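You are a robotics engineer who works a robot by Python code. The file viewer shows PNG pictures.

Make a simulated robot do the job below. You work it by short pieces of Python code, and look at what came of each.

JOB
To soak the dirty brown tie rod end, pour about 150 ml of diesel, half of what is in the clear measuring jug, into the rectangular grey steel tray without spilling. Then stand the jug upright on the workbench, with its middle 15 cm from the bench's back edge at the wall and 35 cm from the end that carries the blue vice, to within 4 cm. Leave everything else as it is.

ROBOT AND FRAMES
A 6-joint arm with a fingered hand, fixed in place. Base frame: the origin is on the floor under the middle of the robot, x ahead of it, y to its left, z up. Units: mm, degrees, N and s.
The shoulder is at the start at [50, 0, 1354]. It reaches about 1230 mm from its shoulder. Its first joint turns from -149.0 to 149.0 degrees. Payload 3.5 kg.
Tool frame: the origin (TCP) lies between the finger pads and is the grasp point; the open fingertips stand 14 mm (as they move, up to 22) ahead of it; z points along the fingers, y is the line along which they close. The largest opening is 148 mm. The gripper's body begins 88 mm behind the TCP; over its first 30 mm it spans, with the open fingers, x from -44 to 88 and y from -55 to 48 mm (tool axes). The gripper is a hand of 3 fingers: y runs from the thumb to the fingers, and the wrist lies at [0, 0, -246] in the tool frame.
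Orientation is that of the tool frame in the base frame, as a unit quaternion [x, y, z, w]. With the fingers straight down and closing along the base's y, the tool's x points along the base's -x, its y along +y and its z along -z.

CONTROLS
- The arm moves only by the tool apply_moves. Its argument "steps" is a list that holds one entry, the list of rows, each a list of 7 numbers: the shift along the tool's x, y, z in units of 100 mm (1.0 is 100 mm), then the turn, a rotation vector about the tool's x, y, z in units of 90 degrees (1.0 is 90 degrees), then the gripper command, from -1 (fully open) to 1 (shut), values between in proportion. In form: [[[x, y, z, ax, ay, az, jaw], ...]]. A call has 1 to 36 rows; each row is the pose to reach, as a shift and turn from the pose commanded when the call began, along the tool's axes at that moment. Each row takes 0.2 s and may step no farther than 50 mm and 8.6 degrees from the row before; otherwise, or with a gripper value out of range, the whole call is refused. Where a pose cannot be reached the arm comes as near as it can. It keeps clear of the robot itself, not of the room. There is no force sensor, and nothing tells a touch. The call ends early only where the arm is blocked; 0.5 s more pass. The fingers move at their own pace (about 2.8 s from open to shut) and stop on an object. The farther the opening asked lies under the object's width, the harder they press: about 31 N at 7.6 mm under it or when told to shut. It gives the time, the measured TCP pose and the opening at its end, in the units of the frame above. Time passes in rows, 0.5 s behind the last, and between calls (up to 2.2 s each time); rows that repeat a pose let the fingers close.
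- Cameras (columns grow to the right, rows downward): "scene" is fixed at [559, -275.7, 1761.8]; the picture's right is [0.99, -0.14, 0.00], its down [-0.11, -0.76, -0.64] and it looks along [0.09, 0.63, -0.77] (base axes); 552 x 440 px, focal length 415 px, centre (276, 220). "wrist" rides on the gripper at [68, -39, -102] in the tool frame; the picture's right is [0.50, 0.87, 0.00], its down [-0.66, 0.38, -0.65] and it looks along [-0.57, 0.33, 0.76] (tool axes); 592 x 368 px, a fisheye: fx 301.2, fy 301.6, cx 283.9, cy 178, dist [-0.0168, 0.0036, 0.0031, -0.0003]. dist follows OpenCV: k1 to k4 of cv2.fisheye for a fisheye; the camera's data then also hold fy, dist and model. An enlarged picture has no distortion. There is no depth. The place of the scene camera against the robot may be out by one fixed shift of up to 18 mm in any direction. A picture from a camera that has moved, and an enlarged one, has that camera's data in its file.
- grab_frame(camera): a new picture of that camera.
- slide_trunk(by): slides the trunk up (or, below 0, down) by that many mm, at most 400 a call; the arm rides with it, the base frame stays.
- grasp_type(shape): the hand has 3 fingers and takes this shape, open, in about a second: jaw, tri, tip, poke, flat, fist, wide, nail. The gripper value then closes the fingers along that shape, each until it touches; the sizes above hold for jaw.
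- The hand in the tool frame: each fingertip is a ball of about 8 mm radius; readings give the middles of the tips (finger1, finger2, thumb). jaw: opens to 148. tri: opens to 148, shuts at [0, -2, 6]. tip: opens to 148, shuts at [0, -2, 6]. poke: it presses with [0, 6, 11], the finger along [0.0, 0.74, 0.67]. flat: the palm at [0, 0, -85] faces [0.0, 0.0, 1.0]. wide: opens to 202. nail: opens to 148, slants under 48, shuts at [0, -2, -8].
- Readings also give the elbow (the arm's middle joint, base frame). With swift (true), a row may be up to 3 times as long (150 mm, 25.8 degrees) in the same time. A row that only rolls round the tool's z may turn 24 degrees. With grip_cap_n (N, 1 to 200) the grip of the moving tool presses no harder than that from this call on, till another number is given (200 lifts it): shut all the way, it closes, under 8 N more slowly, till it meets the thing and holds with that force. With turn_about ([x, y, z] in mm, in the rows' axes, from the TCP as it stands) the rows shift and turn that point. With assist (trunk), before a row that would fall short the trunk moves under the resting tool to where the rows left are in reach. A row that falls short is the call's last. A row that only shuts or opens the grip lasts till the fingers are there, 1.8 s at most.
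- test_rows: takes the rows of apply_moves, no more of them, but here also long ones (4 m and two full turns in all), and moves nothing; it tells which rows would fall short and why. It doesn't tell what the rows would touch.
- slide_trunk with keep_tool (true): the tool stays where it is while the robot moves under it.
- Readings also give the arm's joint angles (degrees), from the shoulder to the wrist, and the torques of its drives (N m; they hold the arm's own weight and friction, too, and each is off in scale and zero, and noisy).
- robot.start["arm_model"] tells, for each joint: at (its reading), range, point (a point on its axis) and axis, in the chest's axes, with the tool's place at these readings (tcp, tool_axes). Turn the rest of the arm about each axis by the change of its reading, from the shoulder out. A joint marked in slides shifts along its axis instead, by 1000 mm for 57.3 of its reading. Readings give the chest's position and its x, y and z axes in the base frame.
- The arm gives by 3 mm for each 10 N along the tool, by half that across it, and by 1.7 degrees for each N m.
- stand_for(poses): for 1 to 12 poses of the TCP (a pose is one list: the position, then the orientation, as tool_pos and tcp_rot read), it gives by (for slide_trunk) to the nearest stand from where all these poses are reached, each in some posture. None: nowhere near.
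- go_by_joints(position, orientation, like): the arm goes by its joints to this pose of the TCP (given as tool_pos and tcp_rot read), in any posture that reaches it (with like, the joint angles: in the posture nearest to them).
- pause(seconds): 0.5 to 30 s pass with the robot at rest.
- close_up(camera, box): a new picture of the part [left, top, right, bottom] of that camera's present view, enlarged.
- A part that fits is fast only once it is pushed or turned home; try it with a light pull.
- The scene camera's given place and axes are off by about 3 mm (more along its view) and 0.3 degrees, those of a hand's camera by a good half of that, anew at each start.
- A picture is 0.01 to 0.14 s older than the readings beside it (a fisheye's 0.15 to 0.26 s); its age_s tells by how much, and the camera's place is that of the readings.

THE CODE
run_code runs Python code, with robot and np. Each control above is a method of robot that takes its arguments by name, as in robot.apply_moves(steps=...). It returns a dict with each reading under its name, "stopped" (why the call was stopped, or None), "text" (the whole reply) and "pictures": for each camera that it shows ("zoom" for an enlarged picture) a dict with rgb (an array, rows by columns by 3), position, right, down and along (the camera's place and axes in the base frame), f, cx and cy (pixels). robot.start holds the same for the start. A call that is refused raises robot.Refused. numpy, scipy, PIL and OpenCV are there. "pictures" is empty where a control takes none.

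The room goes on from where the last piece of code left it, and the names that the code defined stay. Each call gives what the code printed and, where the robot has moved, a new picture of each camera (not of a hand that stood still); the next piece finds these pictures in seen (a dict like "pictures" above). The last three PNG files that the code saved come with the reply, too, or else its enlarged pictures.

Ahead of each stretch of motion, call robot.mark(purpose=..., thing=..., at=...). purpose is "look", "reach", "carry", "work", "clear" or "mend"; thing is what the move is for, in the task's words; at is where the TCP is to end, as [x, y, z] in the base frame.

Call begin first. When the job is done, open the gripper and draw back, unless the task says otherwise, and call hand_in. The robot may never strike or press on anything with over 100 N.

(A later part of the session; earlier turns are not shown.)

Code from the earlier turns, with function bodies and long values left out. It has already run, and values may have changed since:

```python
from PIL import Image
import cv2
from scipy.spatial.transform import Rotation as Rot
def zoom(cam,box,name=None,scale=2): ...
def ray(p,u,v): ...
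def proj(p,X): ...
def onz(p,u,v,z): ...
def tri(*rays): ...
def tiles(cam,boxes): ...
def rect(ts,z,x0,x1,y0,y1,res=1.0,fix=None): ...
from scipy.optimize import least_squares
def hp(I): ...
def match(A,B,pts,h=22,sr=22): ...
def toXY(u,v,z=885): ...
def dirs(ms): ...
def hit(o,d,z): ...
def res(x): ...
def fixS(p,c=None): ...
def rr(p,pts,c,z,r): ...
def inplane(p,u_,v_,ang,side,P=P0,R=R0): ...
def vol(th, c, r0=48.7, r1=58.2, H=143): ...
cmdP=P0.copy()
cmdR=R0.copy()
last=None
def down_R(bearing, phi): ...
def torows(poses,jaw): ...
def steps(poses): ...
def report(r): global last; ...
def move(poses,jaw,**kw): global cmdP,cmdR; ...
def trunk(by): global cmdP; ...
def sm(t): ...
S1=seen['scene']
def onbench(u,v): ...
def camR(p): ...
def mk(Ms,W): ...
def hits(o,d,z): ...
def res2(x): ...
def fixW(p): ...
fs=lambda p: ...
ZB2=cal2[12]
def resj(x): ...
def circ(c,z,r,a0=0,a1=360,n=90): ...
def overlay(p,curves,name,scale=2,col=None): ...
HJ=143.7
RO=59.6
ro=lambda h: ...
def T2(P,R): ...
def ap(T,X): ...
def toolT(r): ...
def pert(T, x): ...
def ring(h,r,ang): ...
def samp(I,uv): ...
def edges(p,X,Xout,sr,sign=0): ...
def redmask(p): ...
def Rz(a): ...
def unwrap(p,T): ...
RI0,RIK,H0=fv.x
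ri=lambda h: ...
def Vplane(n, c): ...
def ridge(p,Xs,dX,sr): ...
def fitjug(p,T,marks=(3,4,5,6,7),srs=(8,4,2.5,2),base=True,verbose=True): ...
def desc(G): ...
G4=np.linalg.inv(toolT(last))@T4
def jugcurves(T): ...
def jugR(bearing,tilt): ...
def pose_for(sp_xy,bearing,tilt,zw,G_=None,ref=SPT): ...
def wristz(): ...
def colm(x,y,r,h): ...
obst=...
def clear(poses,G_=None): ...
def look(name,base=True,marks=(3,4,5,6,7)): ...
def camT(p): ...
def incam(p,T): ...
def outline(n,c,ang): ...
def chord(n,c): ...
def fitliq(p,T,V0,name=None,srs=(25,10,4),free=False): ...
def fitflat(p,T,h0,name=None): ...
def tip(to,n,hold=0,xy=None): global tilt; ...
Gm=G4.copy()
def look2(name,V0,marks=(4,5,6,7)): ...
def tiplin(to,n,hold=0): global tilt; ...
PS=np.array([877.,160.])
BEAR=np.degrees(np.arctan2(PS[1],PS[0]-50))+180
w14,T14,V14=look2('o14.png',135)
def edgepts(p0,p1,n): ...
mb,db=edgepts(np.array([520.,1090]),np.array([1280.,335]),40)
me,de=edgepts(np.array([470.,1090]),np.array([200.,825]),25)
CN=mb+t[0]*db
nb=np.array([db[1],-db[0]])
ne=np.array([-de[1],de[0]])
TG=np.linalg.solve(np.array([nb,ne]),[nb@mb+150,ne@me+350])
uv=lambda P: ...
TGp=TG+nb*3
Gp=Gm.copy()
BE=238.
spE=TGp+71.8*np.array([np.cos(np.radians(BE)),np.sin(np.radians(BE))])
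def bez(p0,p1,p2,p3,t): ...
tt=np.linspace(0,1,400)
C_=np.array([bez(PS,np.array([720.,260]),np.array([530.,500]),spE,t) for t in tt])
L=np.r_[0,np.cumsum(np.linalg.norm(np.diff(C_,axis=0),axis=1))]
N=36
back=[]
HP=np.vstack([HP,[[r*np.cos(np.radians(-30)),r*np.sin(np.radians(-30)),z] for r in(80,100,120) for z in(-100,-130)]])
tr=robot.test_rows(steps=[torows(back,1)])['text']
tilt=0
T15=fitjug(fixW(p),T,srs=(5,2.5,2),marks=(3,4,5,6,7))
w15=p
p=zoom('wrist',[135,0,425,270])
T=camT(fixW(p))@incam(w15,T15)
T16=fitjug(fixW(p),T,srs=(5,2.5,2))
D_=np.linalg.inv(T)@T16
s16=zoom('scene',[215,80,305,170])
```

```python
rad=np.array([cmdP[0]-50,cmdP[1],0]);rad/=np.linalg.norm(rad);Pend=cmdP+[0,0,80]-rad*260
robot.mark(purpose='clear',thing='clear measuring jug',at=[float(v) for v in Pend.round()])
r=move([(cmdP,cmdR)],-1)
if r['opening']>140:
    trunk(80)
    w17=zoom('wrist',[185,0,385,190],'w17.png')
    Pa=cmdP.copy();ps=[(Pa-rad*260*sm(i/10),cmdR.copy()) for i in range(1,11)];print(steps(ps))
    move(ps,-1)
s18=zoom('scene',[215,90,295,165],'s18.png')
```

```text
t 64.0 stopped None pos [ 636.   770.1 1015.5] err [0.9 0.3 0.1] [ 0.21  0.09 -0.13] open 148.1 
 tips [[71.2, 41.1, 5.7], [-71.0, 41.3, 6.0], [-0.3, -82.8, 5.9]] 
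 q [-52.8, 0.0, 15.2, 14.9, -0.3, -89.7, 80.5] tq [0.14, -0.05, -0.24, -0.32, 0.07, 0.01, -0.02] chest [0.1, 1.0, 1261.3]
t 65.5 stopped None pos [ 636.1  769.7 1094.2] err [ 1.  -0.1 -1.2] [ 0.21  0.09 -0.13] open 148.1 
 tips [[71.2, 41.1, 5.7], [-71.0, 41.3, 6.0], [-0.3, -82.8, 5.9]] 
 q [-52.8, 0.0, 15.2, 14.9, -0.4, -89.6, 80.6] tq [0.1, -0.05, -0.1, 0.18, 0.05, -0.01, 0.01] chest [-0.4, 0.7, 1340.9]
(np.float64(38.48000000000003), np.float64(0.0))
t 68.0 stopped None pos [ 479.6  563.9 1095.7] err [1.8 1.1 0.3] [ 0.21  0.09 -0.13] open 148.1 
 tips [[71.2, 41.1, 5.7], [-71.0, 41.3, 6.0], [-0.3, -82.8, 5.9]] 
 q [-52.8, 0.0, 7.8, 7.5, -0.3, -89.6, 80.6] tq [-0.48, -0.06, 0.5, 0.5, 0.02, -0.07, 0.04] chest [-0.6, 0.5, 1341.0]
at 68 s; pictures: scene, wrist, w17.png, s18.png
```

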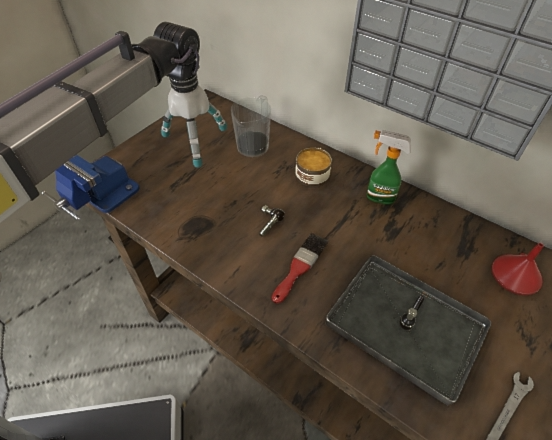

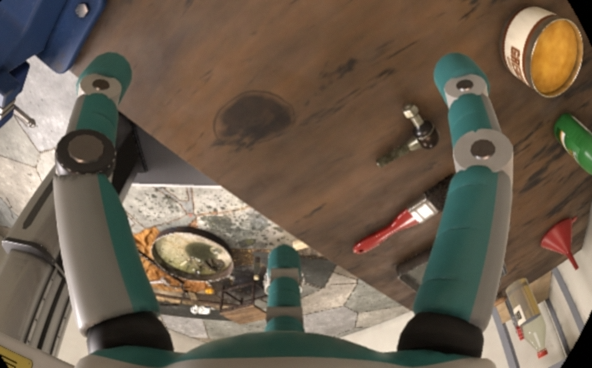

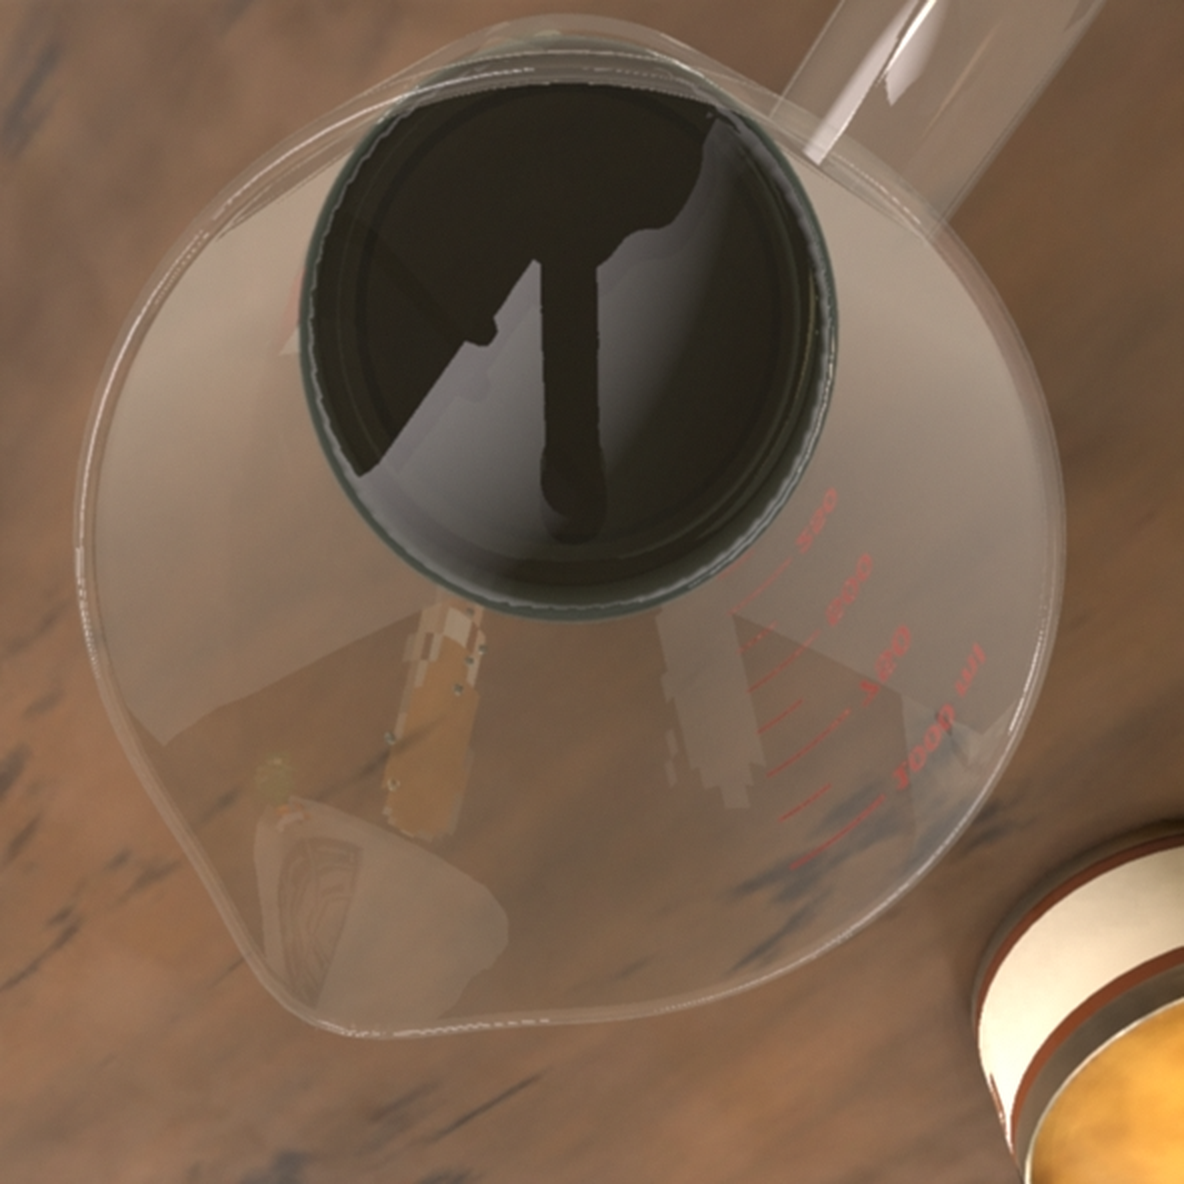

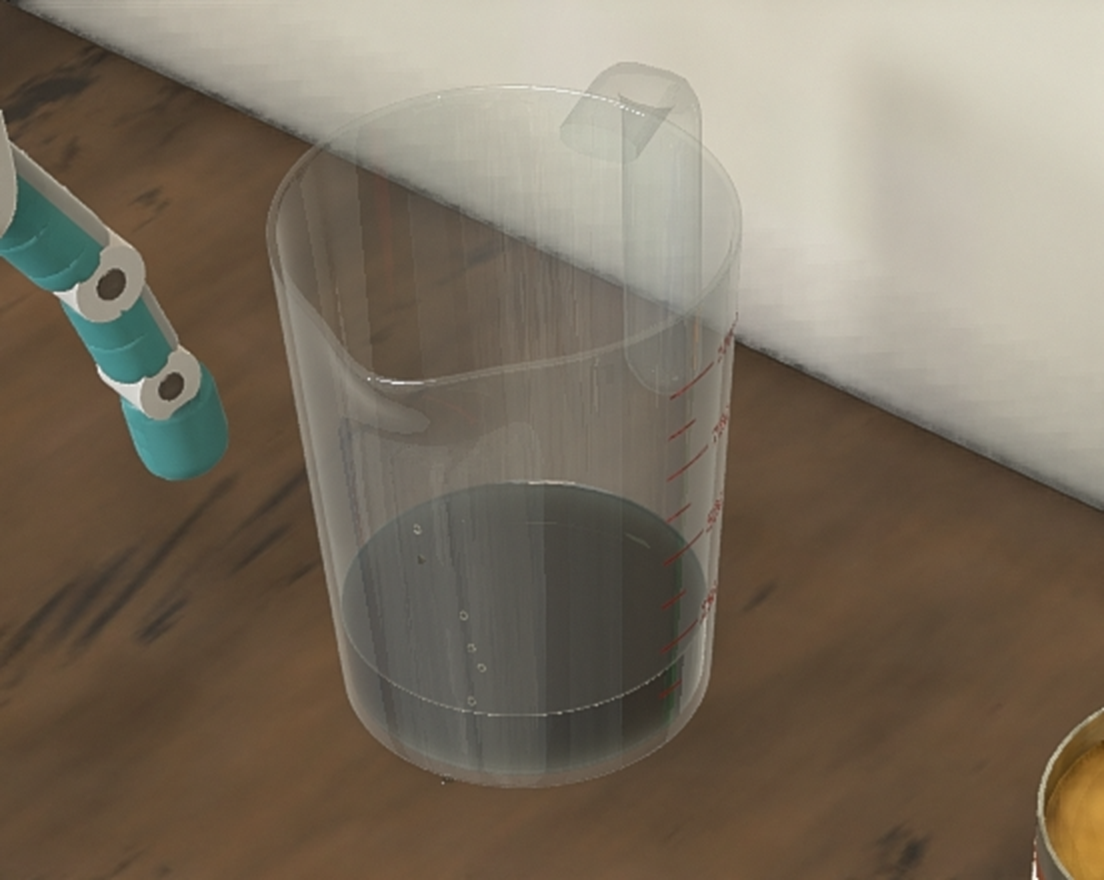

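```python
q=fs(s18)
rimE=[(266,232),(285,180),(340,130),(420,97),(520,84),(600,93),(680,125),(730,170),(743,215),(725,275),(670,327)]
liqE=[(342,600),(365,545),(430,500),(530,481),(620,495),(685,540),(707,600),(680,660),(600,703),(510,715),(430,701),(370,665)]
baseE=[(355,715),(390,753),(450,778),(520,787),(600,775),(670,738),(705,690)]
fe=least_squares(lambda x:np.r_[rr(q,rimE,x[:2],ZB2+HJ-1,RO),rr(q,baseE,x[:2],ZB2+2,51),rr(q,liqE,x[:2],ZB2+x[2],ri(x[2]))],[636,769,22])
c=fe.x[:2];print(fe.x.round(1),'from back',(nb@(c-mb)).round(1),'from vice end',(ne@(c-me)).round(1),'V',(np.pi*(ri(fe.x[2])**3-ri(H0)**3)/(3*RIK)/1000).round())
SE=robot.grab_frame(camera='scene')['pictures']['scene']
d=np.abs(cv2.GaussianBlur(SE['rgb'].astype(np.float32),(0,0),1)-cv2.GaussianBlur(S1['rgb'].astype(np.float32),(0,0),1)).mean(2)
Image.fromarray(np.clip(d*6,0,255).astype(np.uint8)).resize((1104,880)).save('diff.png')
sl=zoom('scene',[318,250,400,335],'sl.png')
sj=zoom('scene',[236,143,266,163],'sj.png')
```

```text
[635.8 770.2  24.1] from back 150.0 from vice end 349.0 V 161.0
at 68 s; pictures: diff.png, sl.png, sj.png
```

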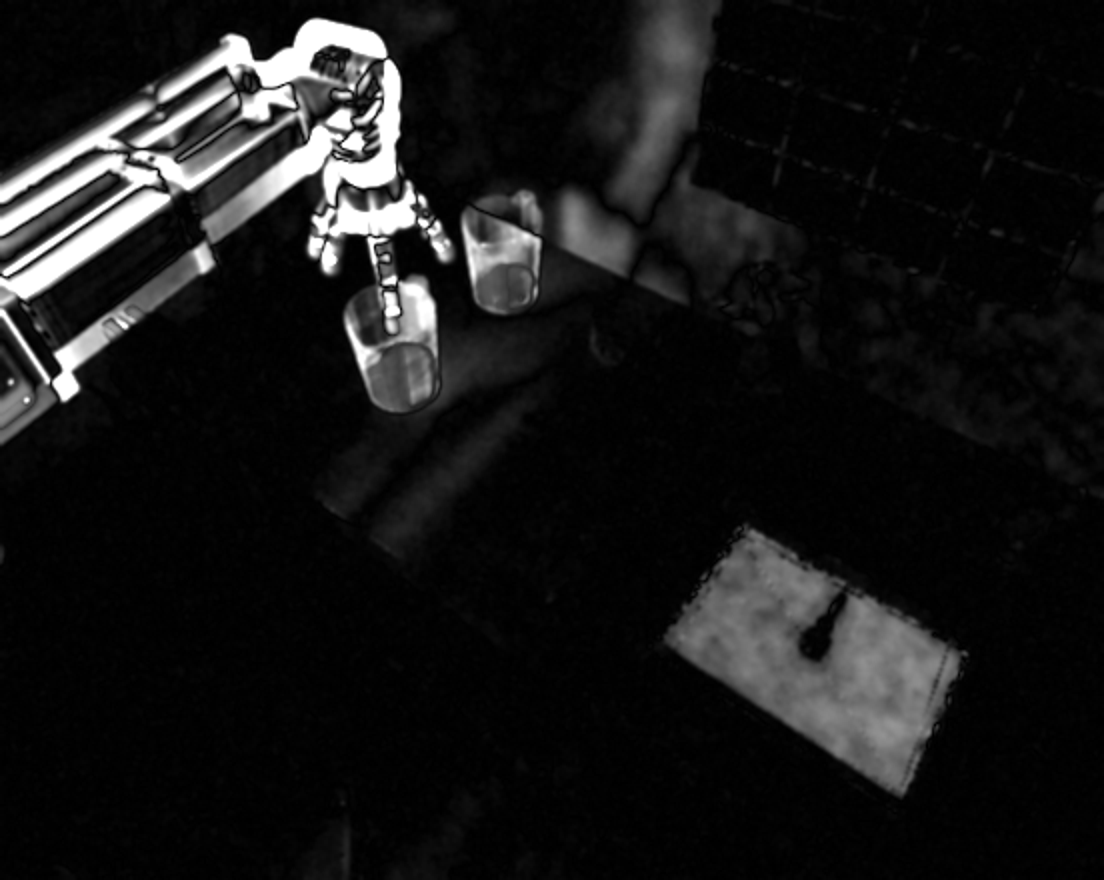

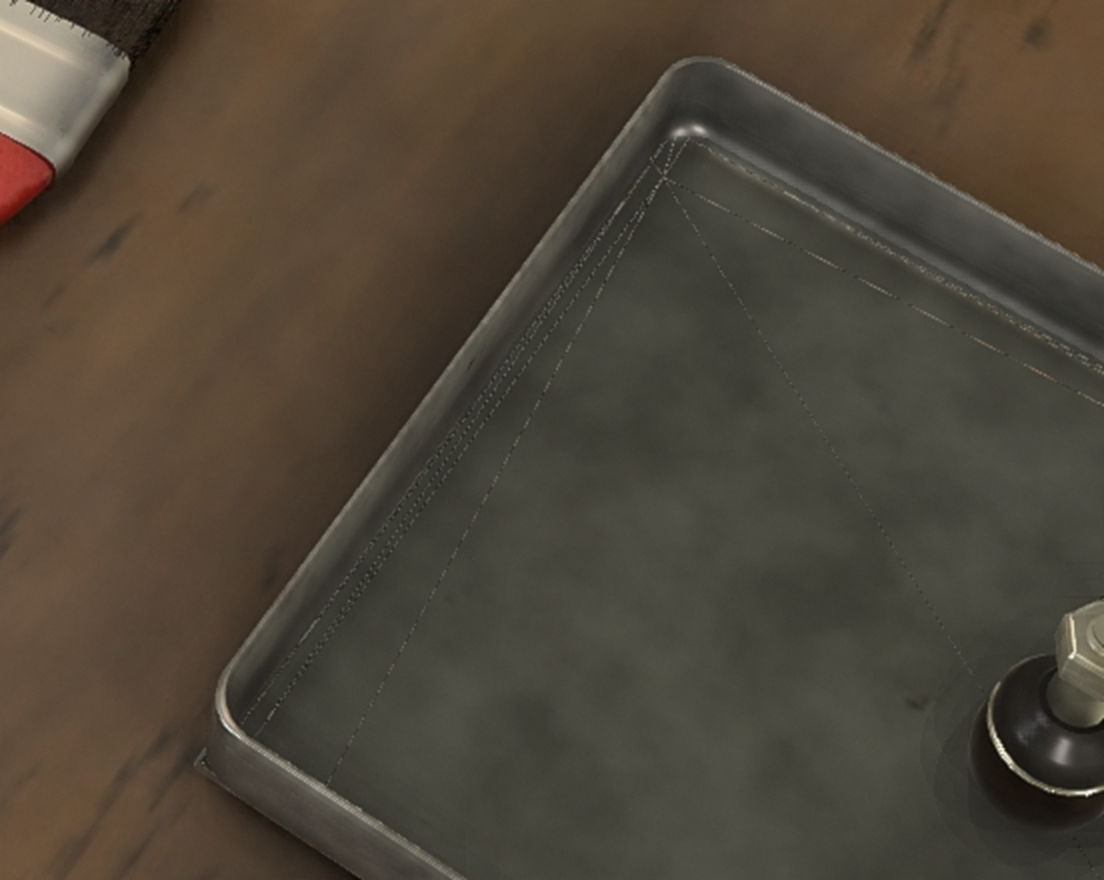

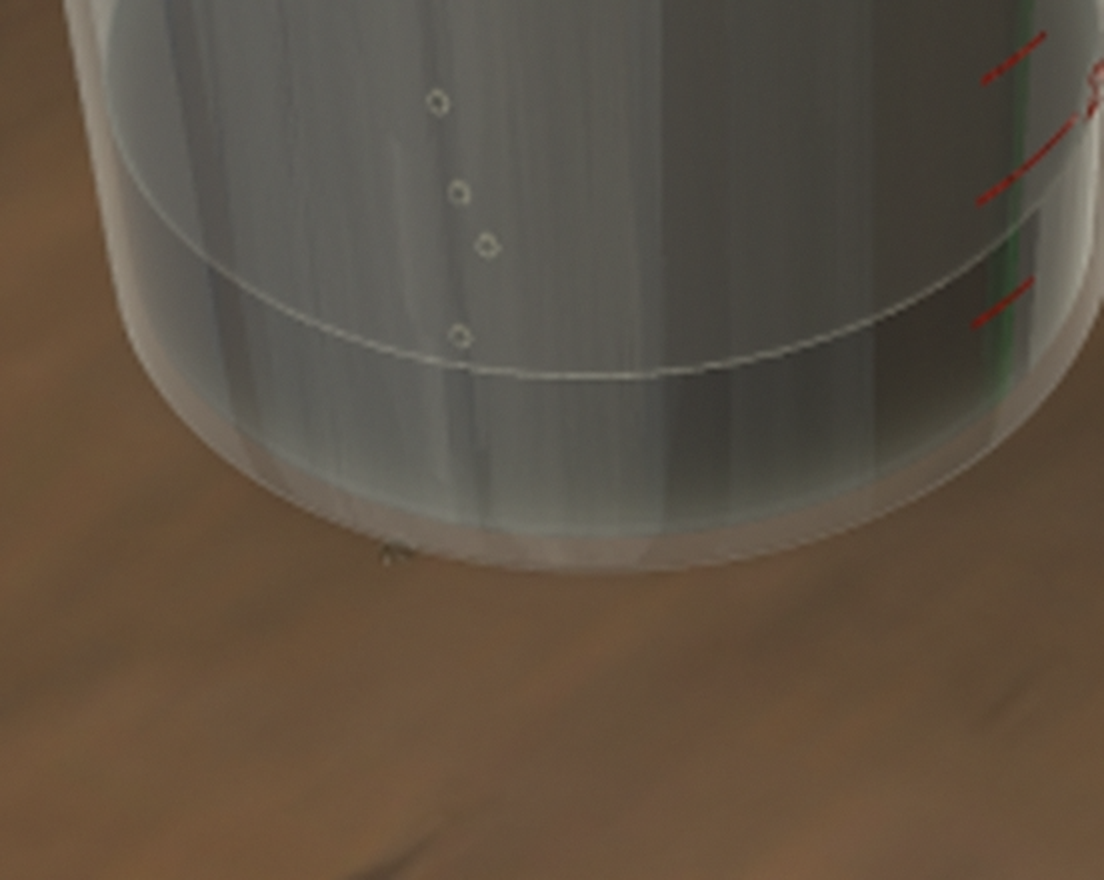

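Request:
hand_in()

```text
Handed in.
```

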